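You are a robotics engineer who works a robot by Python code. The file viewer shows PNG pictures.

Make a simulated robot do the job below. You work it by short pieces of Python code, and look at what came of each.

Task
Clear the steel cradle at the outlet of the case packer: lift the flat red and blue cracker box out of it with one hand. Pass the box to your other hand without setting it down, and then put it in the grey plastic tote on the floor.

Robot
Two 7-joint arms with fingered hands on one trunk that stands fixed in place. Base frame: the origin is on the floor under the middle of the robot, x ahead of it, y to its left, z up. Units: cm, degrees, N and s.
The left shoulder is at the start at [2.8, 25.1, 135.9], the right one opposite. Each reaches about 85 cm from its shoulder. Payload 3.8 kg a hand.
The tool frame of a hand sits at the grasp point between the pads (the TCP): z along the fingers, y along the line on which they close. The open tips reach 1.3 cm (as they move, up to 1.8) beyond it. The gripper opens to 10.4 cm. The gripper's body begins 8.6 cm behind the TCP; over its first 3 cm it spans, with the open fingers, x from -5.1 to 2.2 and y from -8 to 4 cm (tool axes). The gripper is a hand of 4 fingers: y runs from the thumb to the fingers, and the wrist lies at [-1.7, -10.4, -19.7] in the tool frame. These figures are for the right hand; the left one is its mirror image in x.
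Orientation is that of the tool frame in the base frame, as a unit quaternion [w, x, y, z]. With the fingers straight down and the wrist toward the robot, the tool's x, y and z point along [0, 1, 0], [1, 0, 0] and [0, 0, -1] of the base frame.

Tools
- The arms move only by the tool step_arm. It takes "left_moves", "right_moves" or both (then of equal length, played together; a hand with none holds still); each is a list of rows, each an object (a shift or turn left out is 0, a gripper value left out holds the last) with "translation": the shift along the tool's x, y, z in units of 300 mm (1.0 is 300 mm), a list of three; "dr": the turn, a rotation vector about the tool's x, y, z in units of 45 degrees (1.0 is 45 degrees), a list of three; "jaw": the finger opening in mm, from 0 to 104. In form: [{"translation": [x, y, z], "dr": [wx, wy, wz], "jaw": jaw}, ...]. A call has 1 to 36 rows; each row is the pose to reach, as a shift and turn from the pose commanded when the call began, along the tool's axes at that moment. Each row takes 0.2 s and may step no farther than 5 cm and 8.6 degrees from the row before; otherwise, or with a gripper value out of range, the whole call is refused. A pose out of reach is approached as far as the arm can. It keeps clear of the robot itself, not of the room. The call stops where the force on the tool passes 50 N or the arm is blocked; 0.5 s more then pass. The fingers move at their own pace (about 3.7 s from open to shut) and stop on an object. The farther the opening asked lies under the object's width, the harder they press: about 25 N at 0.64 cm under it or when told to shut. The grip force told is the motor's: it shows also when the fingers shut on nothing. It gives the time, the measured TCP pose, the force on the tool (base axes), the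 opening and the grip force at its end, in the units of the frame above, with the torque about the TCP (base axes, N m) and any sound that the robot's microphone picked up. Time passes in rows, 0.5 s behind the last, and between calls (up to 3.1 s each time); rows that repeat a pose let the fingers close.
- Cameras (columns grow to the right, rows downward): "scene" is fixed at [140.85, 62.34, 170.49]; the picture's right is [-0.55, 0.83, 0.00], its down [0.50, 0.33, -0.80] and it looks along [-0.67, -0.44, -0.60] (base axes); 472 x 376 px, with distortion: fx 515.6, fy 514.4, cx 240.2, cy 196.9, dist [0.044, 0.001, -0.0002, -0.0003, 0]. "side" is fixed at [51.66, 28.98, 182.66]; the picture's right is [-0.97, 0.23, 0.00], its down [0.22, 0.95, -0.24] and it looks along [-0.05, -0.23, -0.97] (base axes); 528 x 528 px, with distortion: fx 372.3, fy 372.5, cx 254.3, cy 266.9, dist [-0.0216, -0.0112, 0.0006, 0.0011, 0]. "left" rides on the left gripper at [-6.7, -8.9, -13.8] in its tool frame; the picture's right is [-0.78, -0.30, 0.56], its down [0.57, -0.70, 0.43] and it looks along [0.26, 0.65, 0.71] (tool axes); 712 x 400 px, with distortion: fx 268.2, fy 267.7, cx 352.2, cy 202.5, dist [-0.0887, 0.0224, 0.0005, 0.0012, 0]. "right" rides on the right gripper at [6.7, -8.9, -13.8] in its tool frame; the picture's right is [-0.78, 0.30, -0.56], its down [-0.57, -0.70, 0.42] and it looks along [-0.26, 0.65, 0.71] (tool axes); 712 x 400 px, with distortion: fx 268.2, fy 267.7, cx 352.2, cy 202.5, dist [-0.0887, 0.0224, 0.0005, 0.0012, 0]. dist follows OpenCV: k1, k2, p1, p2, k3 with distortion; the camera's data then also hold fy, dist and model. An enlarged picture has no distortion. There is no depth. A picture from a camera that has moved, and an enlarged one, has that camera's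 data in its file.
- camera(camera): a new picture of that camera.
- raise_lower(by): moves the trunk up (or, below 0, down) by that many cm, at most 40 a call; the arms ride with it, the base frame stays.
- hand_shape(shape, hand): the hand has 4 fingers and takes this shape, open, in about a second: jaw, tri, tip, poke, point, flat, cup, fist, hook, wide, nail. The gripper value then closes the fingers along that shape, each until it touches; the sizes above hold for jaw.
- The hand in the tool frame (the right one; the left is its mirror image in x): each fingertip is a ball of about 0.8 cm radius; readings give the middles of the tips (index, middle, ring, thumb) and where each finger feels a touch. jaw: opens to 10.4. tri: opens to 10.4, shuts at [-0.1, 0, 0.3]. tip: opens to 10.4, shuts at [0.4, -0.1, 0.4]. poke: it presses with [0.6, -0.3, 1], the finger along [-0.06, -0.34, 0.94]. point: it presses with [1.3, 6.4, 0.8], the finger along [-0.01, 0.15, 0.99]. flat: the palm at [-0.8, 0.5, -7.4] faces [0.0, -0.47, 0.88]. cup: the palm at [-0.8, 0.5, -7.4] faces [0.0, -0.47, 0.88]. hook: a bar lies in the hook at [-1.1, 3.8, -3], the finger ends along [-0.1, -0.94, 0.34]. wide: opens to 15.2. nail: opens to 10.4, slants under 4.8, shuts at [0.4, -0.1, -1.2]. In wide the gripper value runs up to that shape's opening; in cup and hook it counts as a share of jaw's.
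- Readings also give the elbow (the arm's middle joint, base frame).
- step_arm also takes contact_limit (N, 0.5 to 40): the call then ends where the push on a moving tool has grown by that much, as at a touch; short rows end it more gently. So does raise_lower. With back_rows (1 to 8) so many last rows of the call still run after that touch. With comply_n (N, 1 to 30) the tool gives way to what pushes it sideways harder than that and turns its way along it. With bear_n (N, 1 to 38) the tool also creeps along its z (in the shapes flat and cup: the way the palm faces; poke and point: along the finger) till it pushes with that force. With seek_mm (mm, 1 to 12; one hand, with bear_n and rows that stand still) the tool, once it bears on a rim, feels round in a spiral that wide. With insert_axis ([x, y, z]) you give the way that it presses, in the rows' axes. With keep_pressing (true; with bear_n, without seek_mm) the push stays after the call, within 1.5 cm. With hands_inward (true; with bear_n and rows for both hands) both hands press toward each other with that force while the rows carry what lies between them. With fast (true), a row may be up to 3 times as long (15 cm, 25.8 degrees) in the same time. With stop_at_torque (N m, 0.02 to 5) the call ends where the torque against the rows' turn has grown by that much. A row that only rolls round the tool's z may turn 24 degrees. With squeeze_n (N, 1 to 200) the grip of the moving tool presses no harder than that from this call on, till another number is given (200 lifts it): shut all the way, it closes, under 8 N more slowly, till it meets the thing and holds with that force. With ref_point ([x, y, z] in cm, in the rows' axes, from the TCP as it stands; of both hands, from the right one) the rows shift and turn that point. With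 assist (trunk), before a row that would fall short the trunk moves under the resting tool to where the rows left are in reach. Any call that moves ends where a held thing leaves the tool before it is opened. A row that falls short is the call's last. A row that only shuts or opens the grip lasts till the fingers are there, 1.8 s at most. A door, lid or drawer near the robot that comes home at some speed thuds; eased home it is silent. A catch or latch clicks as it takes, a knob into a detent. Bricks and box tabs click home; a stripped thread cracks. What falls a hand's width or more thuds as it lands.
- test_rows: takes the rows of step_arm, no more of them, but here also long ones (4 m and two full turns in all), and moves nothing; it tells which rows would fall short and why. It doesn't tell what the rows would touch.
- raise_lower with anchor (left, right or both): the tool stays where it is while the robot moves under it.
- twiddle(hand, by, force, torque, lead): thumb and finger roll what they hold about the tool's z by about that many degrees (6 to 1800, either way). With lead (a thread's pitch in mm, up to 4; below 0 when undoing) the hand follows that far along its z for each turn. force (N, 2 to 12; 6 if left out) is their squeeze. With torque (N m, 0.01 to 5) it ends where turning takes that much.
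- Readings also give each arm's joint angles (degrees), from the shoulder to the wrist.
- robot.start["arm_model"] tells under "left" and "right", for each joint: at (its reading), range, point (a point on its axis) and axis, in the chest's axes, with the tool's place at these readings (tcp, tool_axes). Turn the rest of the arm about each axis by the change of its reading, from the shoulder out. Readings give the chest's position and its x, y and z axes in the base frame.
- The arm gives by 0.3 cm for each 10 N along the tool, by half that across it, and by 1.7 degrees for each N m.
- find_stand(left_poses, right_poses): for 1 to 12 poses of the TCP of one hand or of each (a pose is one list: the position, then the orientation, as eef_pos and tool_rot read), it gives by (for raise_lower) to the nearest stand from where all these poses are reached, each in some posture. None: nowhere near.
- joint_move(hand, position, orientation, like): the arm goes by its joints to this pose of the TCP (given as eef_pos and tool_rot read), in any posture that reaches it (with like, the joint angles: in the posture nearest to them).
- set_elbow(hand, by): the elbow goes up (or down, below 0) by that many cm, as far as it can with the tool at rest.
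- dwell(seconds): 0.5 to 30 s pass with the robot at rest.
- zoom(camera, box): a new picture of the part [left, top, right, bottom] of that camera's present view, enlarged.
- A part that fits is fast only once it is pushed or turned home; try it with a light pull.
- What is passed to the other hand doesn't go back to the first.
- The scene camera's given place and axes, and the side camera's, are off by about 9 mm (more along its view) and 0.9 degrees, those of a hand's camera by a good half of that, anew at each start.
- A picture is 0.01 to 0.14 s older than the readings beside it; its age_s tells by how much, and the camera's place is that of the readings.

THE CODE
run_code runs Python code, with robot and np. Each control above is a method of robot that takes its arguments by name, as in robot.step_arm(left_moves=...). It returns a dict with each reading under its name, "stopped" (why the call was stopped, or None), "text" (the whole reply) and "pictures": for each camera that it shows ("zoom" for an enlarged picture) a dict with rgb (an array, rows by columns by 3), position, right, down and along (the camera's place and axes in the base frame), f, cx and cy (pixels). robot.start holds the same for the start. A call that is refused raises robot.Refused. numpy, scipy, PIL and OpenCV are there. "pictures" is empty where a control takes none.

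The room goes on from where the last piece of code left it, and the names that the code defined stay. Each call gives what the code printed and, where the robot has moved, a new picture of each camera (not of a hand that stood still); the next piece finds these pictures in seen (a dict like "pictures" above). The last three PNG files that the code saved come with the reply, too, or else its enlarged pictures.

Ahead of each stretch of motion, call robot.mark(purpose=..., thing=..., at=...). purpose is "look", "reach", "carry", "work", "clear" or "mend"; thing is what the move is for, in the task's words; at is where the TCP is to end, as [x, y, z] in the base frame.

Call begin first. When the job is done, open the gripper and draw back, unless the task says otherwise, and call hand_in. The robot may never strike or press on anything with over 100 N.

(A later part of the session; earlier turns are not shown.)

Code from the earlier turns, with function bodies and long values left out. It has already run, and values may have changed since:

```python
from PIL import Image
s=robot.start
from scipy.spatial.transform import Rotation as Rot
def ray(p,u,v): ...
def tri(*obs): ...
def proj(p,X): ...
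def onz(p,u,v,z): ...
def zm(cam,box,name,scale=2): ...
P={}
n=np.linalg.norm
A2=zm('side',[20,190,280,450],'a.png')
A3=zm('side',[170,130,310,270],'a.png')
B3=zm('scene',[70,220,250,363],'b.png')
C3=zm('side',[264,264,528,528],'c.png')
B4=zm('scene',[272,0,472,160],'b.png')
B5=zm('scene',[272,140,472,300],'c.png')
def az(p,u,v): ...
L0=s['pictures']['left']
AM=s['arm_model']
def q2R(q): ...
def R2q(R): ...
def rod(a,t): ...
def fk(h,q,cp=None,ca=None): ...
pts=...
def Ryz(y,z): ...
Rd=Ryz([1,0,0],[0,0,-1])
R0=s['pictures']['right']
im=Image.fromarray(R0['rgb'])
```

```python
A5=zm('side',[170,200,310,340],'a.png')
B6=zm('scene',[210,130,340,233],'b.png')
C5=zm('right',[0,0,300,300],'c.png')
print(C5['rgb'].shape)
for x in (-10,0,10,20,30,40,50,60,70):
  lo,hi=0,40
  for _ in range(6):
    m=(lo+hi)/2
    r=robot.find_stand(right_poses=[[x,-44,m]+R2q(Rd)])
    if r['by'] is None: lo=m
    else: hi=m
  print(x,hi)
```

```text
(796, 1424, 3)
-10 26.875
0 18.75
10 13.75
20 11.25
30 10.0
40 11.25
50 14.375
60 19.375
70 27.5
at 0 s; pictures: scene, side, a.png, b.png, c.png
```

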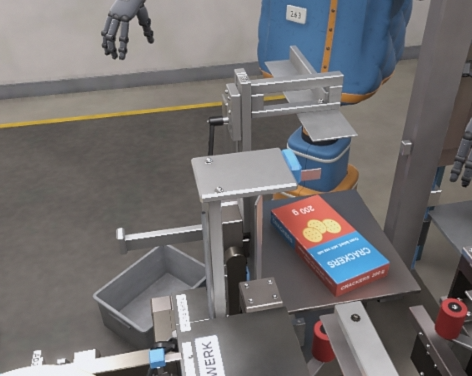

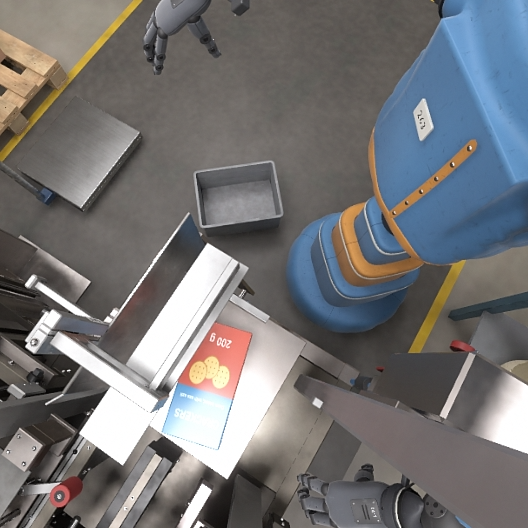

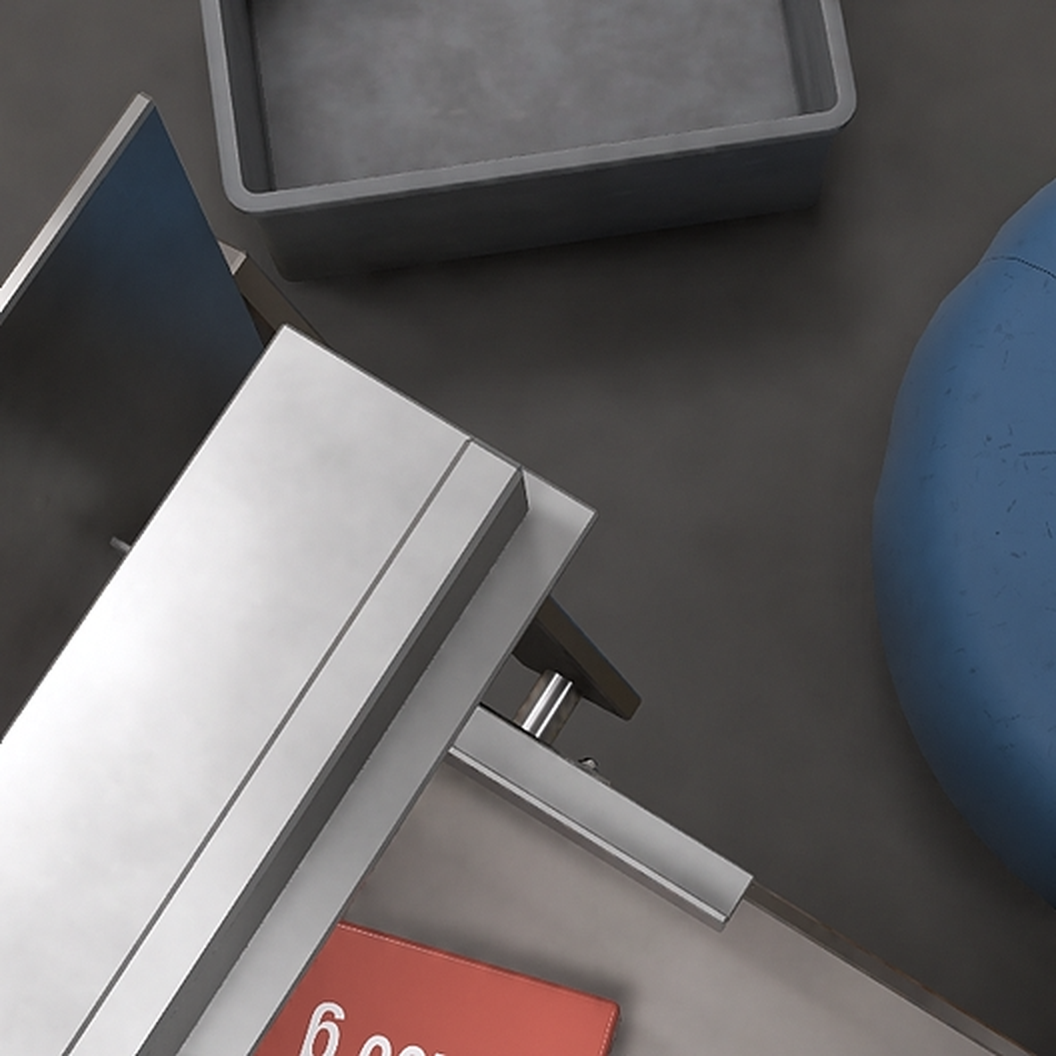

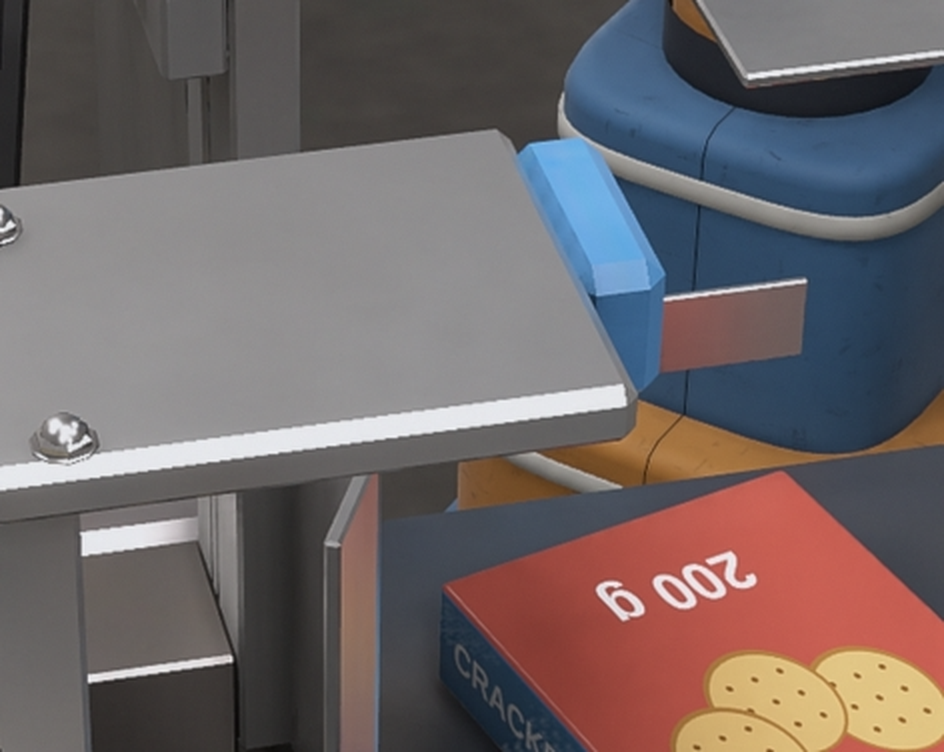

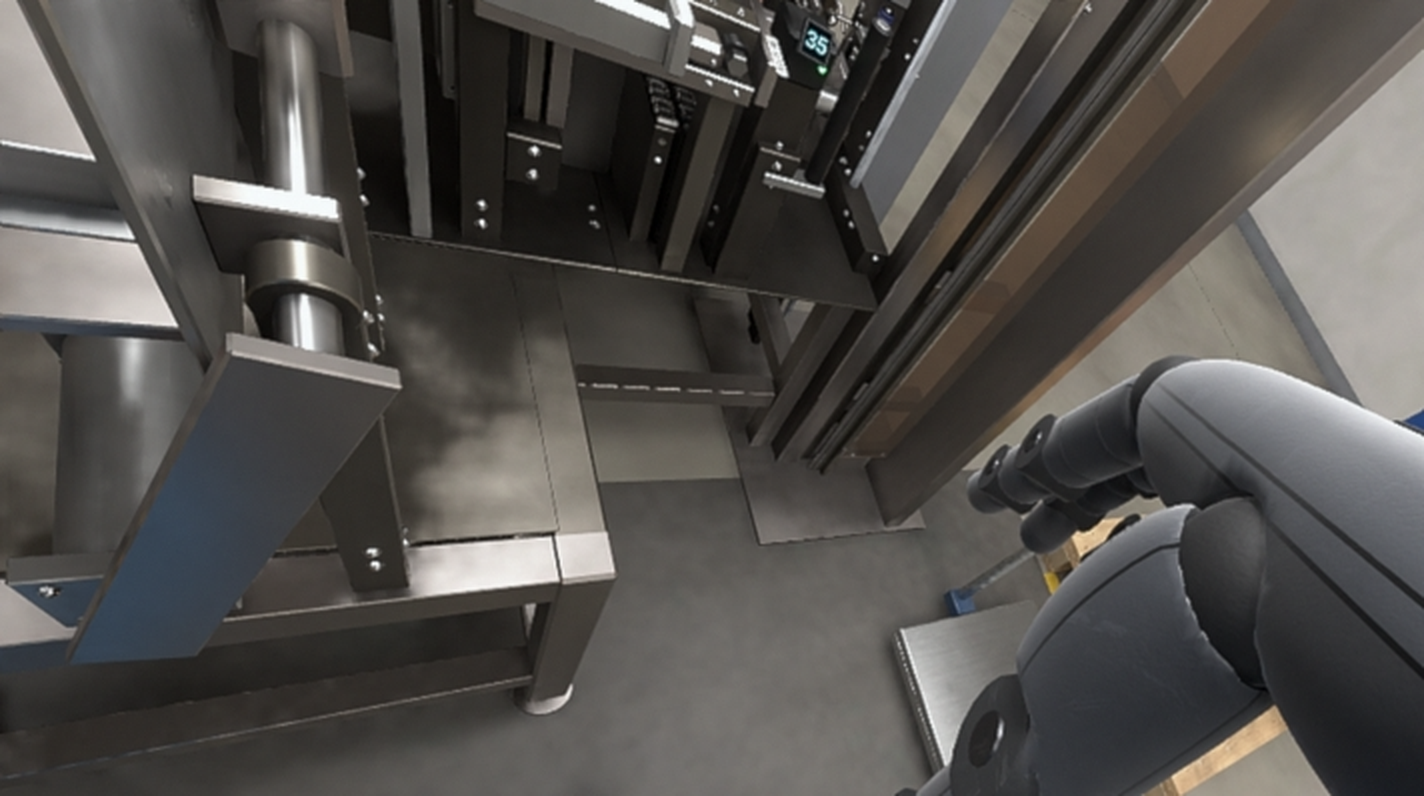

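```python
print('stop top corner',tri((A5,730,918),(B6,806,281)), tri((A5,752,877),(B6,806,281)))
print('stop bottom corner',tri((A5,723,931),(B6,802,352)))
print('wall flare end',tri((A2,112,865),(B6,333,545)))
print('strut top outer',tri((A5,243,255),(C5,232,345)))
print('strut bottom',tri((A5,640,700),(C5,68,660)))
print('wall corner',[onz(A5,145,95,z) for z in (108,110,112,115,120)])
print('wall far',[onz(A2,185,825,z) for z in (108,110,112,115,120)])
print('bar end',tri((A2,55,367),(B3,262,68)))
print('frame corner',[onz(C5,615,578,z) for z in (30,40,50)],'foot',onz(C5,545,705,0))
print('col foot',onz(C5,890,527,0),onz(C5,760,543,0))
print('tote from right cam',tri((R0,443/2,624/2),(A3,236,735),(B3,388,594)),tri((R0,560/2,697/2),(A3,186,318),(B3,122,400)))
print('blue sensor', [onz(B6,620,270,z) for z in (125,130,135)])
A6=zm('side',[330,0,528,330],'a.png')
A7=zm('side',[380,300,528,448],'b.png')
```

```text
stop top corner (array([ 47.42,  22.63, 104.05]), [0.16, 0.16]) (array([ 46.4 ,  21.87, 103.27]), [0.46, 0.46])
stop bottom corner (array([ 47.55,  22.77, 101.43]), [0.2, 0.2])
wall flare end (array([ 85.69,  28.65, 120.59]), [0.05, 0.05])
strut top outer (array([ 57.26,  -0.64, 101.67]), [0.2, 0.2])
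strut bottom (array([47.31,  9.36, 64.89]), [0.36, 0.36])
wall corner [array([ 58.43,  -3.58, 108.  ]), array([ 58.25,  -2.71, 110.  ]), array([ 58.06,  -1.84, 112.  ]), array([ 57.79,  -0.53, 115.  ]), array([ 57.34,   1.65, 120.  ])]
wall far [array([ 89.04,  27.51, 108.  ]), array([ 88.04,  27.55, 110.  ]), array([ 87.04,  27.59, 112.  ]), array([ 85.54,  27.65, 115.  ]), array([ 83.04,  27.75, 120.  ])]
bar end (array([ 92.93,   3.85, 108.19]), [0.16, 0.16])
frame corner [array([87.34, -9.94, 30.  ]), array([ 83.15, -11.14,  40.  ]), array([ 78.96, -12.34,  50.  ])] foot [ 73.82 -11.45   0.  ]
col foot [150.78 -50.1    0.  ] [124.76 -25.12   0.  ]
tote from right cam (array([ 61.95, -32.84,  21.44]), [1.16, 0.39, 1.47]) (array([ 59.8 , -59.89,  22.66]), [0.79, 0.48, 1.25])
blue sensor [array([ 78.72,  31.66, 125.  ]), array([ 85.55,  35.03, 130.  ]), array([ 92.38,  38.4 , 135.  ])]
at 0 s; pictures: a.png, b.png
```

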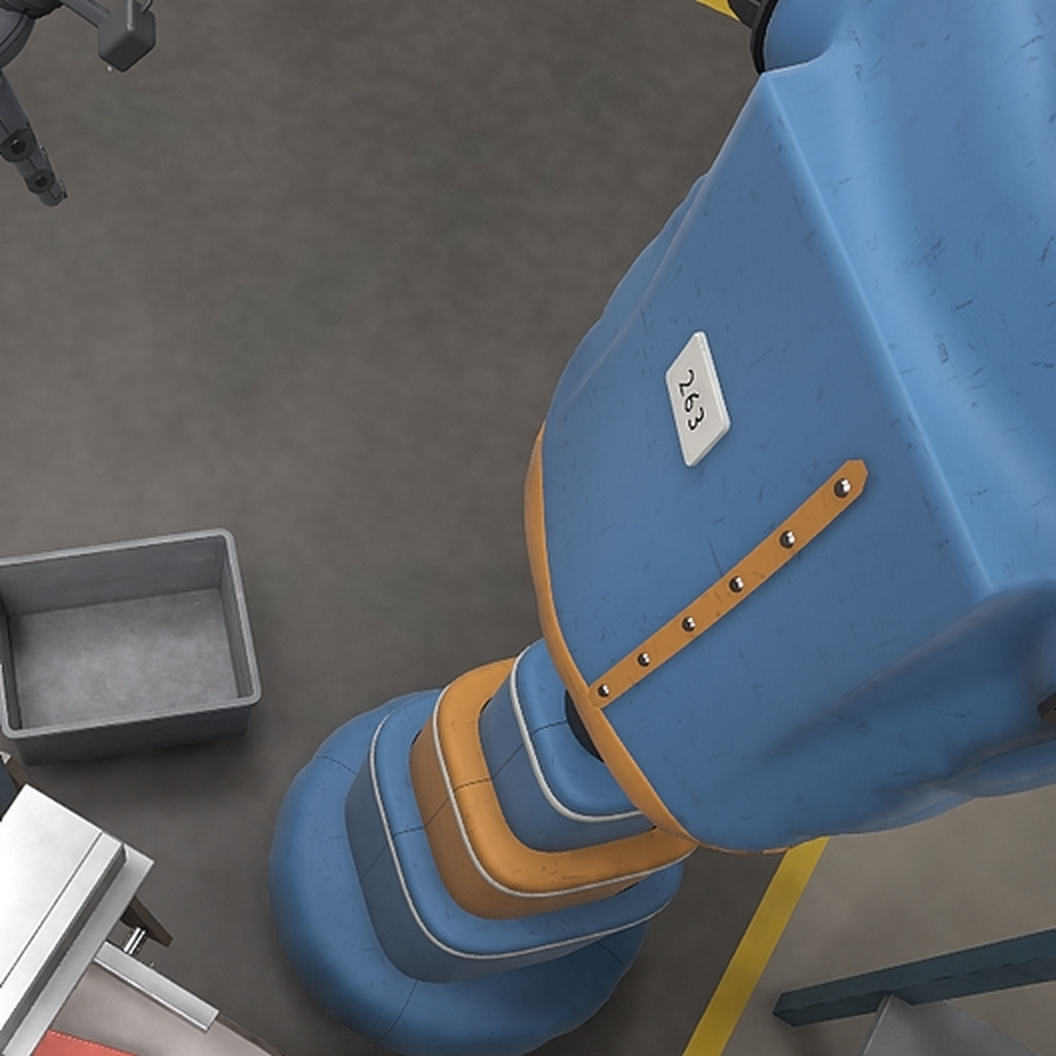

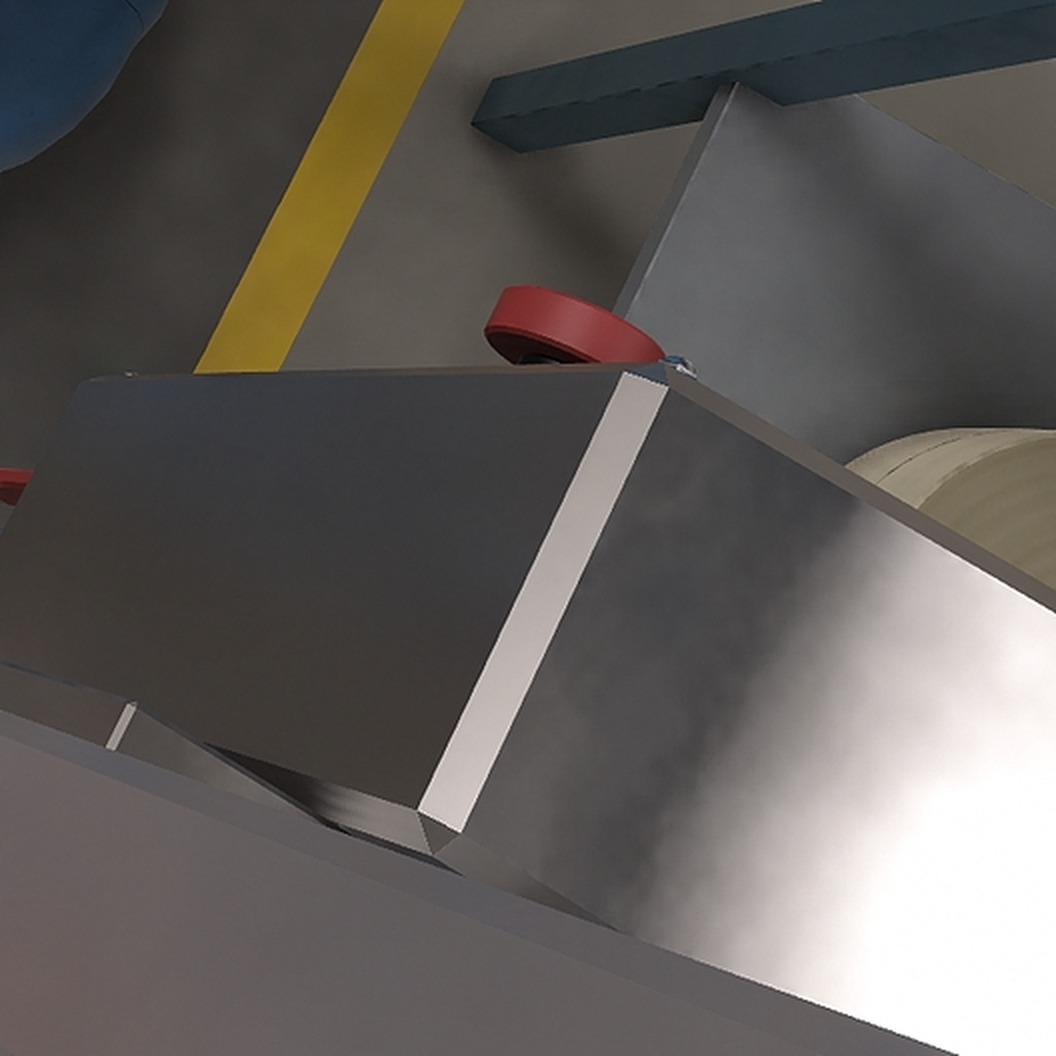

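```python
r=robot.test_rows(left_moves=[{'translation':[0.1,-0.1,-0.3]},{'translation':[0.1,-0.2,-0.8]}])
print(r)
B7=zm('scene',[402,0,472,170],'a.png')
print('studs',tri((A6,603,691),(B4,254,312)),tri((A6,644,659),(B4,267,226)),tri((A6,737,583),(B4,290,49)))
print('badge',tri((A6,697,400),(B4,118,68)))
print('chest corners',[onz(A6,985,598,z) for z in (130,135,140,145)],[onz(A6,768,80,z) for z in (130,135,140,145)])
print('table leg',onz(A7,490,115,0))
print('estop',[onz(A7,490,320,z) for z in (115,120,125,128)],[onz(A7,520,288,z) for z in (115,120,125,128)])
A8=zm('side',[120,0,270,100],'b.png')
import os;print(os.cpu_count())
```

```text
{'stopped': None, 'text': 'every row is in reach\nleft fingertips at the last pose, as now bent (base frame): [[42.3, 54.1, 133.9], [42.4, 56.4, 133.8], [42.4, 58.8, 134.2], [30.4, 55.3, 134.1]]', 'every row is in reach': '', 'left fingertips at the last pose, as now bent (base frame)': [[42.3, 54.1, 133.9], [42.4, 56.4, 133.8], [42.4, 58.8, 134.2], [30.4, 55.3, 134.1]], 'pictures': {}}
studs (array([ 19.5 ,   8.82, 115.86]), [0.01, 0.01]) (array([ 18.89,   8.87, 120.65]), [0.05, 0.05]) (array([ 18.09,   8.94, 130.08]), [0.21, 0.21])
badge (array([ 13.61,  -3.75, 125.72]), [0.06, 0.06])
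chest corners [array([  6.22,  12.7 , 130.  ]), array([ 10.54,  14.24, 135.  ]), array([ 14.85,  15.79, 140.  ]), array([ 19.16,  17.34, 145.  ])] [array([  5.73, -19.84, 130.  ]), array([ 10.09, -15.2 , 135.  ]), array([ 14.45, -10.57, 140.  ]), array([ 18.81,  -5.93, 145.  ])]
table leg [-46.81  31.57   0.  ]
estop [array([ 17.03,  34.95, 115.  ]), array([ 19.59,  34.51, 120.  ]), array([ 22.15,  34.06, 125.  ]), array([ 23.69,  33.8 , 128.  ])] [array([ 15.99,  34.35, 115.  ]), array([ 18.63,  33.96, 120.  ]), array([ 21.26,  33.56, 125.  ]), array([ 22.84,  33.32, 128.  ])]
2
at 0 s; pictures: scene, side, a.png, b.png
```

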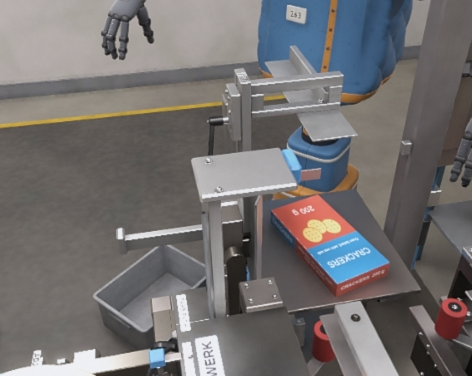

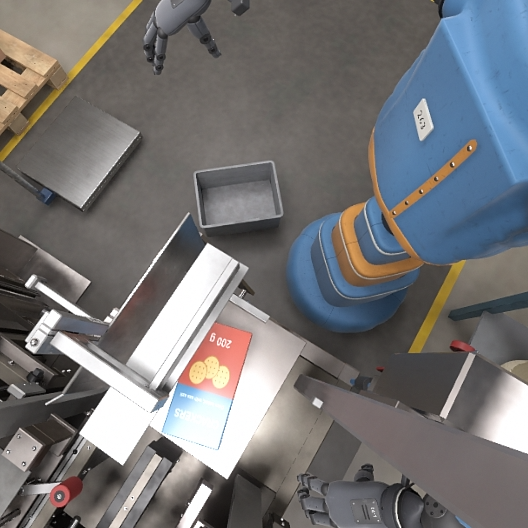

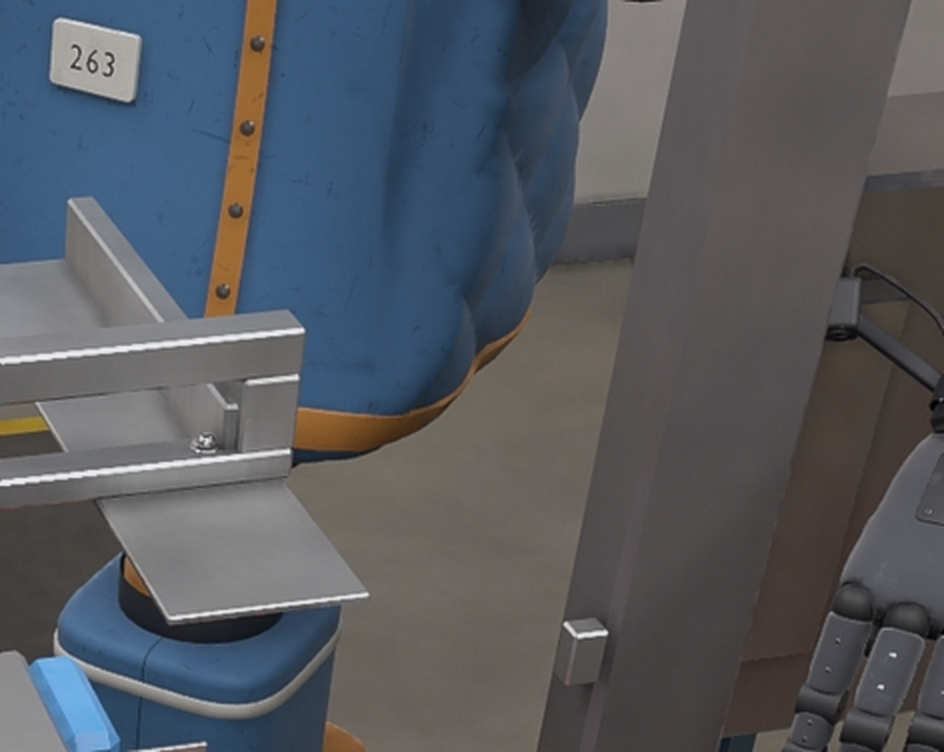

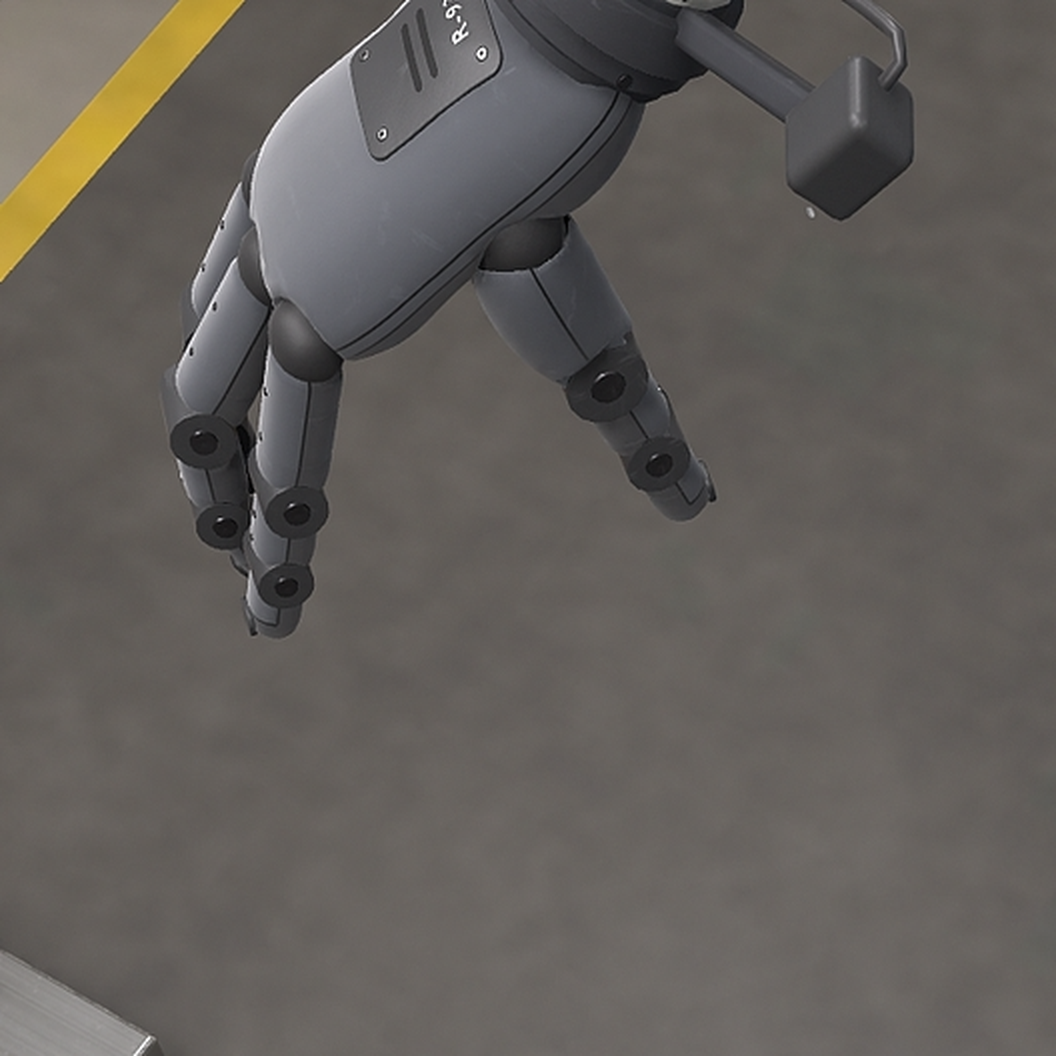

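```python
print('ctrl top',[onz(B7,870,175,z) for z in (126,128,130,132)],[onz(B7,890,97,z) for z in (126,128,130,132)])
from scipy.optimize import least_squares, minimize
CP=np.array(s['chest position'],float);CA=np.array(s['chest axes'],float)
def fkb(h,Q,cp=None,ca=None,dz=None):
    Q=np.atleast_2d(Q);N=len(Q);m=AM[h]
    R=np.repeat((CA if ca is None else np.array(ca)).T[None],N,0);t=np.repeat((CP if cp is None else np.array(cp,float))[None],N,0)
    if dz is not None: t[:,2]+=dz
    pts=np.zeros((N,7,3))
    for i in range(7):
        a=np.array(m['axis'][i]);a=a/n(a);p=np.array(m['point'][i])
        pts[:,i]=R@p+t
        K=np.array([[0,-a[2],a[1]],[a[2],0,-a[0]],[-a[1],a[0],0]]);th=np.radians(Q[:,i]-m['at'][i])[:,None,None]
        R=R@(np.eye(3)+np.sin(th)*K+(1-np.cos(th))*(K@K))
        t=pts[:,i]-R@p
    return R@np.array(m['tcp'])+t,R@np.array(m['tool_axes']).T,pts
# machine frame: u=(x+y)/sqrt2, v=(y-x)/sqrt2
S2=np.sqrt(.5);M=np.array([[S2,S2,0],[-S2,S2,0],[0,0,1]])
OB={'post':([53.2,-1.1,30],[58.6,7.1,260]),'blk':([56.5,-3.5,111],[59,-1,114.5]),'ctrl':([40.5,8.3,100],[51,36,131]),'estop':([37.8,8,118],[41,14,130]),'btn':([39,9,102],[41,36,130]),
'mount':([50,6,95],[54,16,125]),'valve':([43,5,70],[53,14,101]),
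'guide':([46.3,-31,129],[78.2,-23.3,133]),'beam':([67,-42,129],[69.5,-23,136]),'wall':([41.6,-41,94],[82,-39,120.8]),'strut':([38.5,-45,64],[42,-26,103]),
'stop':([47.5,-36,101],[49.7,-17.4,104.2]),'plate':([47.8,-39,85],[82,-7.3,95.5]),'frame':([43,-66,0],[120,22,48]),'far':([84,-60,0],[130,20,125])}
OBn=list(OB);OBc=np.array([(np.array(a)+b)/2 for a,b in OB.values()]);OBh=np.array([(np.array(b)-a)/2 for a,b in OB.values()])
def sdbox(d): return n(np.maximum(d,0),axis=-1)+np.minimum(d.max(-1),0)
def sdenv(X): return sdbox(np.abs((X@M.T)[...,None,:]-OBc)-OBh)
def handsph(h,half=6.0):
    k=half/6
    L=[[1.7,-7.3,-15.3,3.8],[0.3,-4.5,-12.3,2.6],[2.9,-4.5,-12.3,2.6],[-0.3,-1.5,-10.2,2.3],[3.1,-1.5,-10.2,2.3],[-0.5,1.5,-8.3,2.1],[3.2,1.5,-8.3,2.1],[-6.9,-9.4,-14.4,2.0],[-3.5,-8.3,-14.6,1],
       [0,-3.2,-7,2],[0,-2.5-2.3*k,-3.3,1.4],[0,-half,0.1,1]]
    for x in (-1.2,3.6): L+=[[x,2.5+3.3*k,-4,1.4],[x,half,0.3,1]]
    L=np.array(L,float)
    if h=='right': L[:,0]*=-1
    return L
def spheres(h,Q,half=6,extra=None,**kw):
    p,R,pts=fkb(h,Q,**kw)
    H=handsph(h,half)
    if extra is not None: H=np.vstack([H,extra])
    X=[pts[:,1]+(pts[:,3]-pts[:,1])*f for f in (.35,.55,.78,1)]+[pts[:,4]+(pts[:,5]-pts[:,4])*f for f in (0,.25,.5,.75,1)]
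    r=[5.5,5.5,5.5,5.5,5,5,4.7,4.5,4.5]
    X=np.concatenate([np.stack(X,1),p[:,None]+np.einsum('nij,kj->nki',R,H[:,:3])],1)
    return X,np.r_[r,H[:,3]],p,R,pts
def sdself(X,dz=0):
    X=X.copy();X[...,2]-=np.reshape(dz,(-1,1)) if np.ndim(dz) else dz
    a=sdbox(np.abs(X-[1,0,122])-[8,12,18])-5
    b=n(X-[4,0,163],axis=-1)-14
    return np.stack([a,b],-1)
def clear(h,Q,half=6,extra=None,dz=0,**kw):
    X,r,p,R,pts=spheres(h,Q,half,extra,dz=dz,**kw)
    return sdenv(X)-r[:,None],sdself(X,dz)-r[:,None]
def report(h,Q,**kw):
    e,sf=clear(h,Q,**kw)
    o={k:(round(float(e[:,:,i].min()),1),)+tuple(int(v) for v in np.unravel_index(e[:,:,i].argmin(),e.shape[:2])) for i,k in enumerate(OBn) if e[:,:,i].min()<7}
    return o,'self',sf.min((0,1)).round(1)
LIM=np.array(AM['left']['range'])
def ik(h,p,R,q0,w=0.002,elb=None,**kw):
    q0=np.array(q0,float)
    def f(q):
        a,b,pts=fkb(h,q,**kw)
        r=[a[0]-p,30*Rot.from_matrix(b[0]@R.T).as_rotvec(),w*(q-q0)]
        if elb is not None: r.append(0.03*(pts[0,3]-elb))
        return np.concatenate(r)
    r=least_squares(f,np.clip(q0,LIM[:,0]+1.1,LIM[:,1]-1.1),bounds=(LIM[:,0]+1,LIM[:,1]-1))
    return r.x,n(r.fun[:6])
BC=np.array([62.5,31.9,97.3]);BL=np.array([.490,.872,0]);BS=np.array([.872,-.490,0])
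for d in (0,3.5):
 for tilt in (0,15):
  Rg=Ryz(BS,np.array([0,0,-1])*np.cos(np.radians(tilt))+BL*np.sin(np.radians(tilt)));pg=BC-d*BL
  for ey in (10,20,30):
    q,e=ik('left',pg,Rg,[45,0,0,50,-60,-40,90],elb=[25,ey,112])
    print(d,tilt,q.round(0),round(e,2),fkb('left',q)[2][0,3].round(1),report('left',q,half=8.4))
```

```text
ctrl top [array([  8.28,  40.88, 126.  ]), array([ 14.24,  41.84, 128.  ]), array([ 20.2 ,  42.81, 130.  ]), array([ 26.15,  43.77, 132.  ])] [array([ -5.55,  38.58, 126.  ]), array([  1.03,  39.64, 128.  ]), array([  7.61,  40.71, 130.  ]), array([ 14.19,  41.78, 132.  ])]
0 0 [ 53. -10.  52.  61.  -9. -79. -69.] 0.02 [ 29.2  22.1 117.4] ({'post': (3.4, 0, 5), 'blk': (1.9, 0, 6), 'ctrl': (6.3, 0, 2), 'estop': (4.2, 0, 1), 'btn': (5.7, 0, 1), 'plate': (0.5, 0, 22)}, 'self', array([ 1.9, 22.6]))
0 0 [ 47.  -4.  37.  61.   4. -79. -60.] 0.01 [ 27.7  24.8 115.2] ({'post': (1.5, 0, 5), 'blk': (0.5, 0, 6), 'ctrl': (4.1, 0, 2), 'estop': (2.1, 0, 2), 'btn': (3.6, 0, 2), 'plate': (0.5, 0, 22)}, 'self', array([ 2.8, 23.6]))
0 0 [ 42.   9.  13.  61.  24. -76. -45.] 0.0 [ 25.6  30.6 113.6] ({'post': (-2.2, 0, 5), 'blk': (-1.9, 0, 6), 'ctrl': (-0.7, 0, 3), 'estop': (-2.5, 0, 2), 'btn': (-0.9, 0, 2), 'mount': (2.6, 0, 4), 'plate': (0.5, 0, 22)}, 'self', array([ 4.7, 25.2]))
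0 15 [ 47. -17.  48.  73. -13. -70. -75.] 0.01 [ 26.7  17.7 115.4] ({'post': (5.6, 0, 6), 'blk': (4.0, 0, 7), 'estop': (7.0, 0, 1), 'stop': (5.2, 0, 16), 'plate': (0.2, 0, 22)}, 'self', array([ 0.2, 22.1]))
0 15 [ 40.  -9.  30.  73.  -1. -72. -62.] 0.0 [ 24.7  21.8 112.4] ({'post': (3.9, 0, 6), 'blk': (3.1, 0, 7), 'ctrl': (6.8, 0, 2), 'estop': (4.4, 0, 2), 'btn': (6.0, 0, 2), 'stop': (5.2, 0, 16), 'plate': (0.2, 0, 22)}, 'self', array([ 1.6, 23.7]))
0 15 [ 34.   9.   4.  73.  17. -69. -41.] 0.0 [ 22.6  30.5 110.9] ({'post': (-0.4, 0, 5), 'blk': (-0.1, 0, 6), 'ctrl': (-1.4, 0, 3), 'estop': (-1.0, 0, 2), 'btn': (-1.8, 0, 3), 'mount': (2.9, 0, 4), 'valve': (5.8, 0, 3), 'stop': (5.2, 0, 16), 'plate': (0.2, 0, 22)}, 'self', array([ 4.5, 25.7]))
3.5 0 [ 49. -15.  50.  70.  -9. -81. -68.] 0.01 [ 27.6  18.9 116.1] ({'post': (5.0, 0, 6), 'blk': (3.6, 0, 7), 'estop': (6.1, 0, 1), 'stop': (7.0, 0, 16), 'plate': (0.5, 0, 22)}, 'self', array([ 0.7, 22.2]))
3.5 0 [ 42.  -8.  33.  70.   4. -82. -57.] 0.0 [ 25.8  22.5 113.3] ({'post': (3.5, 0, 6), 'blk': (2.2, 0, 6), 'ctrl': (6.1, 0, 2), 'estop': (3.8, 0, 2), 'btn': (5.4, 0, 2), 'stop': (7.0, 0, 16), 'plate': (0.5, 0, 22)}, 'self', array([ 1.9, 23.6]))
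3.5 0 [ 36.   8.   7.  70.  26. -77. -39.] 0.0 [ 23.6  30.1 111.6] ({'post': (-1.0, 0, 5), 'blk': (-0.9, 0, 6), 'ctrl': (-1.1, 0, 3), 'estop': (-1.4, 0, 2), 'btn': (-1.0, 0, 3), 'mount': (2.9, 0, 4), 'valve': (6.2, 0, 3), 'stop': (7.0, 0, 16), 'plate': (0.5, 0, 24)}, 'self', array([ 4.4, 25.5]))
3.5 15 [ 43. -22.  45.  80. -13. -72. -73.] 0.01 [ 24.7  15.1 114.3] ({'blk': (5.7, 0, 7), 'stop': (3.4, 0, 16), 'plate': (0.2, 0, 22)}, 'self', array([-0.9, 21.8]))
3.5 15 [ 35. -11.  25.  80.  -2. -73. -58.] 0.0 [ 22.7  20.3 110.8] ({'post': (5.4, 0, 6), 'blk': (4.6, 0, 7), 'estop': (6.0, 0, 2), 'stop': (3.5, 0, 16), 'plate': (0.2, 0, 22)}, 'self', array([ 1. , 23.7]))
3.5 15 [ 31.  10.  -3.  80.  17. -70. -34.] 0.01 [ 20.9  30.8 109.7] ({'post': (1.3, 0, 5), 'blk': (2.0, 0, 6), 'ctrl': (-1.4, 0, 3), 'estop': (0.0, 0, 2), 'btn': (-2.4, 0, 3), 'mount': (3.4, 0, 4), 'valve': (5.3, 0, 4), 'stop': (3.5, 0, 16), 'plate': (0.2, 0, 22)}, 'self', array([ 4.6, 26.1]))
at 0 s; pictures: none, as the robot has not moved
```

```python
import time
OB['ctrl']=([40.5,7.8,100],[51,40,133]);OB['estop']=([37.8,7.3,121],[41.5,14,132]);OB['btn']=([39,9,102],[41,40,132])
OBc=np.array([(np.array(a)+b)/2 for a,b in OB.values()]);OBh=np.array([(np.array(b)-a)/2 for a,b in OB.values()])
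def interp(V,m=12):
    V=np.array(V,float);return np.vstack([V[:1]]+[V[i]+(V[i+1]-V[i])*np.linspace(0,1,m+1)[1:,None] for i in range(len(V)-1)])
tilt=12;d=4.5
Rg=Ryz(BS,np.array([0,0,-1])*np.cos(np.radians(tilt))+BL*np.sin(np.radians(tilt)));pg=BC-d*BL
qs,_=ik('left',np.array([42.3,56,116]),Rd,s['left_joint angles']);print(qs.round(1),report('left',qs))
for dz in (-10,0,5,10,15):
  for ey in (12,18,24):
    q,e=ik('left',pg-[0,0,dz],Rg,[45,-10,30,70,0,-70,-60],elb=[25,ey,105])
    print(dz,q.round(0),round(e,2),(fkb('left',q)[2][0,3]+[0,0,dz]).round(1),report('left',q,half=8.4,dz=dz))
```

```text
[-11.7 130.1 -29.7 102.1 -12.9  12.8 136.6] ({'post': (2.4, 0, 16), 'ctrl': (5.0, 0, 16), 'mount': (4.7, 0, 16), 'far': (6.4, 0, 23)}, 'self', array([11.7, 20.4]))
-10 [ 44. -15.  29.  89.  -8. -90. -58.] 0.01 [ 26.   18.  104.6] ({'post': (6.6, 0, 6), 'blk': (5.1, 0, 7), 'wall': (6.8, 0, 22), 'stop': (3.9, 0, 16), 'plate': (0.3, 0, 22)}, 'self', array([ 0.3, 22.4]))
-10 [ 41.  -9.  21.  89.  -1. -91. -51.] 0.01 [ 25.4  20.9 103.1] ({'post': (5.5, 0, 6), 'blk': (4.6, 0, 7), 'btn': (6.6, 0, 2), 'wall': (6.8, 0, 22), 'stop': (3.9, 0, 16), 'plate': (0.3, 0, 22)}, 'self', array([ 1.3, 23.3]))
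-10 [ 39.  -2.  12.  89.   7. -90. -43.] 0.01 [ 24.7  24.7 102.1] ({'post': (4.1, 0, 6), 'blk': (3.9, 0, 7), 'ctrl': (4.1, 0, 3), 'btn': (3.8, 0, 2), 'valve': (4.1, 0, 3), 'wall': (6.8, 0, 22), 'stop': (3.9, 0, 16), 'plate': (0.3, 0, 22)}, 'self', array([ 2.6, 24.3]))
0 [ 39. -17.  36.  80.  -7. -75. -65.] 0.01 [ 23.8  17.2 112.6] ({'post': (6.7, 0, 7), 'blk': (5.2, 0, 7), 'wall': (6.8, 0, 22), 'stop': (3.9, 0, 16), 'plate': (0.3, 0, 22)}, 'self', array([-0.2, 22.7]))
0 [ 35. -12.  26.  80.  -1. -76. -57.] 0.0 [ 22.8  20.  111. ] ({'post': (5.6, 0, 6), 'blk': (4.6, 0, 7), 'estop': (6.6, 0, 2), 'wall': (6.8, 0, 22), 'stop': (3.9, 0, 16), 'plate': (0.3, 0, 22)}, 'self', array([ 0.9, 23.6]))
0 [ 32.  -4.  15.  80.   7. -75. -48.] 0.0 [ 21.8  23.9 109.8] ({'post': (4.0, 0, 6), 'blk': (3.9, 0, 7), 'ctrl': (4.9, 0, 3), 'estop': (4.8, 0, 2), 'btn': (4.6, 0, 3), 'wall': (6.8, 0, 22), 'stop': (3.9, 0, 16), 'plate': (0.3, 0, 22)}, 'self', array([ 2.2, 24.7]))
5 [ 38. -17.  40.  73.  -7. -67. -69.] 0.01 [ 23.4  17.3 117.2] ({'post': (6.6, 0, 7), 'blk': (5.3, 0, 7), 'wall': (6.8, 0, 22), 'stop': (3.9, 0, 16), 'plate': (0.3, 0, 22)}, 'self', array([-0.3, 22.8]))
5 [ 34. -12.  30.  73.  -1. -67. -61.] 0.0 [ 22.3  19.8 115.6] ({'post': (5.6, 0, 6), 'blk': (4.8, 0, 7), 'estop': (6.0, 0, 2), 'wall': (6.8, 0, 22), 'stop': (3.9, 0, 16), 'plate': (0.3, 0, 22)}, 'self', array([ 0.7, 23.7]))
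5 [ 31.  -4.  17.  73.   7. -67. -51.] 0.0 [ 21.1  23.6 114.3] ({'post': (4.1, 0, 6), 'blk': (3.9, 0, 7), 'ctrl': (5.2, 0, 3), 'estop': (3.7, 0, 2), 'btn': (4.8, 0, 3), 'wall': (6.8, 0, 22), 'stop': (3.9, 0, 16), 'plate': (0.3, 0, 22)}, 'self', array([ 2.1, 24.7]))
10 [ 38. -16.  45.  64.  -6. -58. -73.] 0.01 [ 23.5  18.  122.1] ({'post': (6.5, 0, 6), 'blk': (5.5, 0, 7), 'wall': (6.8, 0, 22), 'stop': (3.9, 0, 16), 'plate': (0.3, 0, 22)}, 'self', array([ 0.1, 23. ]))
10 [ 35. -12.  35.  64.  -0. -59. -66.] 0.0 [ 22.4  20.1 120.7] ({'post': (5.6, 0, 6), 'blk': (4.9, 0, 7), 'estop': (5.7, 0, 2), 'wall': (6.8, 0, 22), 'stop': (3.9, 0, 16), 'plate': (0.3, 0, 22)}, 'self', array([ 0.8, 23.7]))
10 [ 31.  -5.  20.  64.   8. -58. -55.] 0.0 [ 21.1  23.6 119.3] ({'post': (4.1, 0, 6), 'blk': (4.1, 0, 7), 'ctrl': (5.3, 0, 3), 'estop': (3.0, 0, 3), 'btn': (4.9, 0, 3), 'wall': (6.8, 0, 22), 'stop': (3.9, 0, 16), 'plate': (0.3, 0, 22)}, 'self', array([ 2.1, 24.7]))
15 [ 40. -14.  51.  51.  -5. -48. -78.] 0.01 [ 24.3  19.8 127.3] ({'post': (6.0, 0, 6), 'blk': (5.6, 0, 7), 'estop': (5.6, 0, 2), 'wall': (6.8, 0, 22), 'stop': (3.9, 0, 16), 'plate': (0.3, 0, 22)}, 'self', array([ 0.9, 23.3]))
15 [ 37. -10.  40.  51.   0. -48. -71.] 0.01 [ 23.2  21.3 126.1] ({'post': (5.3, 0, 6), 'blk': (5.1, 0, 7), 'estop': (4.7, 0, 2), 'btn': (6.6, 0, 2), 'wall': (6.8, 0, 22), 'stop': (3.9, 0, 16), 'plate': (0.3, 0, 22)}, 'self', array([ 1.3, 23.9]))
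15 [ 33.  -4.  23.  51.   9. -48. -60.] 0.0 [ 22.   24.  124.9] ({'post': (4.1, 0, 6), 'blk': (4.4, 0, 7), 'ctrl': (4.7, 0, 3), 'estop': (2.4, 0, 3), 'btn': (4.5, 0, 3), 'wall': (6.8, 0, 22), 'stop': (3.9, 0, 16), 'plate': (0.3, 0, 22)}, 'self', array([ 2.3, 24.7]))
at 0 s; pictures: none, as the robot has not moved
```

```python
def optpath(h,V0,dz,margin,selfm,m=10,iters=60,extra=None,half=6,wl=None):
    V0=np.array(V0,float);K=len(V0)-2
    W=np.array([1,1,.8,.8,.4,.4,.3])*0.02 if wl is None else wl
    ts=np.linspace(0,1,m+1)[1:]
    def resb(Xs):
        Bn=len(Xs);V=np.concatenate([np.repeat(V0[None,:1],Bn,0),Xs.reshape(Bn,K,7),np.repeat(V0[None,-1:],Bn,0)],1)
        Q=(V[:,:-1,None]+(V[:,1:]-V[:,:-1])[:,:,None]*ts[:,None]).reshape(-1,7)
        X,r,p,R,pts=spheres(h,Q,half,extra,dz=dz)
        e=sdenv(X).min(-1)-r;sf=sdself(X,dz).min(-1)-r
        pv=fkb(h,V.reshape(-1,7),dz=dz)[0].reshape(Bn,K+2,3);p=p.reshape(Bn,K+1,m,3)
        line=pv[:,:-1,None]+(pv[:,1:]-pv[:,:-1])[:,:,None]*ts[:,None]
        dev=np.maximum(n(p-line,axis=-1)-13,0);sink=np.maximum(np.minimum(pv[:,:-1,2],pv[:,1:,2])[:,:,None]-p[...,2]-2.5,0)
        return np.concatenate([np.maximum(margin-e,0).reshape(Bn,-1),np.maximum(selfm-sf,0).reshape(Bn,-1),dev.reshape(Bn,-1),sink.reshape(Bn,-1),(np.diff(V,axis=1)*W).reshape(Bn,-1)],1)
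    f=lambda x:resb(x[None])[0]
    def jac(x):
        r=resb(np.vstack([x,x+0.05*np.eye(len(x))]));return ((r[1:]-r[0])/0.05).T
    lo=np.tile(LIM[:,0]+6,K);hi=np.tile(LIM[:,1]-6,K)
    r=least_squares(f,np.clip(V0[1:-1].ravel(),lo+.1,hi-.1),jac,bounds=(lo,hi),max_nfev=iters,x_scale=10)
    return np.vstack([V0[:1],r.x.reshape(K,7),V0[-1:]]),r.cost
NS=25
selfm=np.r_[0.8,1.5,2,3,3,np.full(NS-5,5.)]
rng=np.random.default_rng(0)
sol={}
t0=time.time()
for dz in (15,24):
    qpre,_=ik('left',pg+[-2,-2,9-min(dz,18)],Rg,[45,-10,30,70,0,-70,-60],elb=[25,16,105])
    best=[]
    while time.time()-t0<(25 if dz==15 else 50):
        V0=np.array([qs,[30,110,-20,125,0,0,90],[80,70,-40,125,0,0,30],[50,10,-20,100,0,-40,-20],qpre]);V0[1:-1]+=rng.normal(0,25,(3,7))
        V,c=optpath('left',V0,dz,5,selfm,m=7,iters=35);best.append((c,V))
    best.sort(key=lambda a:a[0]);sol[dz]=best
    print(dz,[round(b[0],1) for b in best])
    V=best[0][1];print(V.round(0));p,R,pts=fkb('left',V,dz=dz);print(np.c_[p,pts[:,3],pts[:,5]].round(0));print(report('left',interp(V,20),dz=dz))
```

```text
15 [np.float64(23.0), np.float64(29.0), np.float64(104.5), np.float64(120.6), np.float64(136.8), np.float64(149.9), np.float64(170.2), np.float64(173.9), np.float64(237.3), np.float64(239.5), np.float64(258.5), np.float64(269.4), np.float64(280.4), np.float64(283.6), np.float64(292.4), np.float64(306.3), np.float64(320.7), np.float64(357.3), np.float64(362.1), np.float64(362.1), np.float64(365.9), np.float64(398.5), np.float64(399.8), np.float64(453.2), np.float64(458.8), np.float64(460.4), np.float64(491.2), np.float64(492.2), np.float64(498.1), np.float64(583.9), np.float64(605.1), np.float64(607.5), np.float64(638.7), np.float64(681.0), np.float64(825.6), np.float64(998.4)]
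[[ -12.  130.  -30.  102.  -13.   13.  137.]
 [ 129.  121.  -64.  101.  -14.   66.  -23.]
 [ 129.    4.  -23.   78.  -33.  -29.    3.]
 [  47.   -7.   13.   99. -125.  -41.   13.]
 [  31.  -17.   32.   78.   -3.  -67.  -63.]]
[[ 42.  56. 131.  10.  51. 169.  32.  58. 151.]
 [ 17.  53. 180.  -9.  54. 143.   2.  65. 168.]
 [ 22.  16. 222.  27.  26. 173.  19.  16. 199.]
 [ 49.  48. 164.  28.  22. 131.  47.  29. 152.]
 [ 58.  26. 106.  21.  17. 125.  48.  29. 126.]]
({'post': (2.4, 0, 16), 'ctrl': (6.4, 60, 2), 'estop': (4.5, 60, 2), 'btn': (6.5, 60, 2), 'guide': (4.0, 73, 14), 'beam': (3.7, 73, 14), 'far': (3.3, 72, 24)}, 'self', array([-1. , 10.8]))
24 [np.float64(26.4), np.float64(31.2), np.float64(89.6), np.float64(96.8), np.float64(100.9), np.float64(109.6), np.float64(109.8), np.float64(121.4), np.float64(125.8), np.float64(148.5), np.float64(153.6), np.float64(159.8), np.float64(166.6), np.float64(200.1), np.float64(207.6), np.float64(227.5), np.float64(243.0), np.float64(243.4), np.float64(247.5), np.float64(255.7), np.float64(292.4), np.float64(327.4), np.float64(332.9), np.float64(340.2), np.float64(342.8), np.float64(381.3), np.float64(391.9), np.float64(398.2), np.float64(402.2), np.float64(437.8), np.float64(466.7), np.float64(517.1), np.float64(592.8), np.float64(608.4), np.float64(649.4), np.float64(823.9)]
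[[ -12.  130.  -30.  102.  -13.   13.  137.]
 [ 129.   99.  -40.   93.  -83.   50.   56.]
 [ 137.   14.  -69.   88.  -64.  -78.   25.]
 [  41.   -4.   12.   80. -139.  -59.   35.]
 [  31.  -17.   35.   73.   -3.  -62.  -66.]]
[[ 42.  56. 140.  10.  51. 178.  32.  58. 160.]
 [ 16.  66. 203.  -1.  57. 160.  -1.  62. 189.]
 [ 19.  12. 219.  24.  30. 184.  24.   4. 199.]
 [ 53.  48. 161.  26.  24. 137.  53.  29. 149.]
 [ 58.  26. 112.  21.  17. 134.  48.  29. 132.]]
({'post': (2.4, 0, 16), 'ctrl': (5.9, 60, 3), 'estop': (4.9, 60, 3), 'btn': (6.7, 60, 3), 'guide': (3.4, 80, 9), 'beam': (4.7, 76, 15), 'far': (4.7, 71, 24)}, 'self', array([-1. ,  4.8]))
at 0 s; pictures: none, as the robot has not moved
```

```python
OB['ceil']=([-100,-100,190],[200,200,400]);OB['topf']=([53,-100,176],[200,8,400])
OBn=list(OB);OBc=np.array([(np.array(a)+b)/2 for a,b in OB.values()]);OBh=np.array([(np.array(b)-a)/2 for a,b in OB.values()])
def Rz(a): return Rot.from_euler('z',a,degrees=True).as_matrix()
WL=np.array([1.7,-10.4,-19.7])
t0=time.time()
for dz in (15,20,24):
    qpre,_=ik('left',pg+[-4,-4,14-dz],Rg,[45,-10,30,70,0,-70,-60],elb=[18,18,105])
    seeds=[qs];
    for w,yaw,el in (([15,46,162],0,[-15,50,170]),([23,33,162],-30,[3,57,162]),([25,18,146],-30,[2,42,133])):
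        R=Rz(yaw)@Rd;q,e=ik('left',np.array(w)-R@WL-[0,0,24],R,seeds[-1],elb=np.array(el)-[0,0,24]);seeds.append(q)
    seeds.append(qpre);seeds=np.array(seeds)
    if dz==15: print(seeds.round(0))
    best=[];t0=time.time()
    while time.time()-t0<16:
        V0=seeds.copy();V0[1:-1]+=rng.normal(0,1,(3,7))*[10,10,10,5,30,20,30]*(len(best)>0)
        V,c=optpath('left',V0,dz,5,selfm,m=10,iters=35);best.append((c,V))
    best.sort(key=lambda a:a[0]);sol[dz]=best
    print(dz,[round(float(b[0]),1) for b in best])
    V=best[0][1];print(V.round(0));p,R,pts=fkb('left',V,dz=dz);print(np.c_[p,pts[:,3],pts[:,5]].round(0));print(report('left',interp(V,20),dz=dz))
```

```text
[[-12. 130. -30. 102. -13.  13. 137.]
 [ 21. 146. -58. 143. -55.   2. 171.]
 [ -7. 146. -12. 143. -47.   0. 171.]
 [-65. 146.  32. 141.  16. -48. 111.]
 [ 25. -13.  17.  91.   0. -77. -50.]]
15 [732.9, 735.6, 745.3, 748.8, 811.3, 858.8, 884.2, 1117.2, 1360.6, 1386.8, 1576.3, 1661.3, 1937.4]
[[ -12.  130.  -30.  102.  -13.   13.  137.]
 [ 133.  132.  -78.  133.   89.    1.  -33.]
 [ 101.   96.  -12.  137.  152.  -82.  -67.]
 [  60.  125.  -38.   57.  158. -108. -129.]
 [  25.  -13.   17.   91.    0.  -77.  -50.]]
[[ 42.  56. 131.  10.  51. 169.  32.  58. 151.]
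 [ 23.  54. 176. -12.  51. 138.   7.  53. 162.]
 [ 16.  27. 163.  -0.  57. 153.   3.  38. 176.]
 [ 16.  68. 163. -11.  53. 162.  -0.  76. 177.]
 [ 56.  24. 111.  18.  19. 123.  46.  27. 131.]]
({'post': (-6.5, 74, 5), 'ctrl': (-8.7, 74, 3), 'estop': (-6.6, 76, 3), 'btn': (-5.2, 76, 3), 'mount': (-0.8, 75, 4), 'guide': (2.6, 76, 15), 'beam': (2.7, 76, 15), 'ceil': (5.0, 24, 24), 'topf': (4.2, 24, 22)}, 'self', array([-0.5,  9.7]))
20 [675.2, 677.7, 964.4, 974.5, 976.4, 1088.0, 1134.8, 1176.3, 1189.0, 1201.4, 1265.2, 1433.8, 1594.8]
[[ -12.  130.  -30.  102.  -13.   13.  137.]
 [ 118.  123. -103.  138. -153.  100.   71.]
 [  39.  125.    8.  138.  158.  -30.   52.]
 [  46.  137.  -41.   91.  158. -109. -166.]
 [  24.  -13.   20.   84.    1.  -68.  -54.]]
[[ 42.  56. 136.  10.  51. 174.  32.  58. 156.]
 [ 22.  69. 149. -11.  54. 149.  18.  49. 157.]
 [ 27.  15. 171.  -7.  51. 173.  16.  33. 179.]
 [ 18.  55. 161. -11.  49. 173.  13.  65. 181.]
 [ 56.  24. 111.  17.  19. 128.  46.  27. 131.]]
({'post': (-7.1, 75, 6), 'ctrl': (-5.8, 75, 3), 'estop': (-6.0, 76, 3), 'btn': (-5.7, 75, 3), 'mount': (2.0, 76, 4), 'guide': (2.1, 76, 23), 'beam': (1.9, 76, 23), 'ceil': (3.6, 51, 8), 'topf': (3.1, 50, 13)}, 'self', array([-0.9, 10.9]))
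24 [656.1, 662.7, 677.7, 682.7, 817.3, 870.3, 894.0, 952.0, 1003.2, 1075.7, 1088.4, 1432.7, 1534.9]
[[ -12.  130.  -30.  102.  -13.   13.  137.]
 [ 138.  141. -132.  138.  -13.   68.    3.]
 [   4.   64.   46.  138.  158.  -51.  106.]
 [  47.   71.   43.   76.  132. -109. -118.]
 [  23.  -14.   22.   77.    2.  -61.  -57.]]
[[ 42.  56. 140.  10.  51. 178.  32.  58. 160.]
 [ 24.  28. 158. -12.  47. 141.  17.  47. 150.]
 [ 21.  23. 179.   5.  55. 148.  20.  44. 172.]
 [ 29.  55. 179.  11.  56. 155.  14.  72. 181.]
 [ 56.  24. 111.  17.  19. 132.  46.  27. 131.]]
({'post': (-6.5, 74, 6), 'ctrl': (-3.4, 73, 3), 'estop': (-3.6, 74, 3), 'btn': (-3.2, 74, 3), 'mount': (4.2, 75, 4), 'guide': (2.9, 75, 21), 'beam': (2.7, 75, 21), 'ceil': (3.4, 54, 23), 'topf': (0.5, 63, 24)}, 'self', array([-1. , 12.8]))
at 0 s; pictures: none, as the robot has not moved
```

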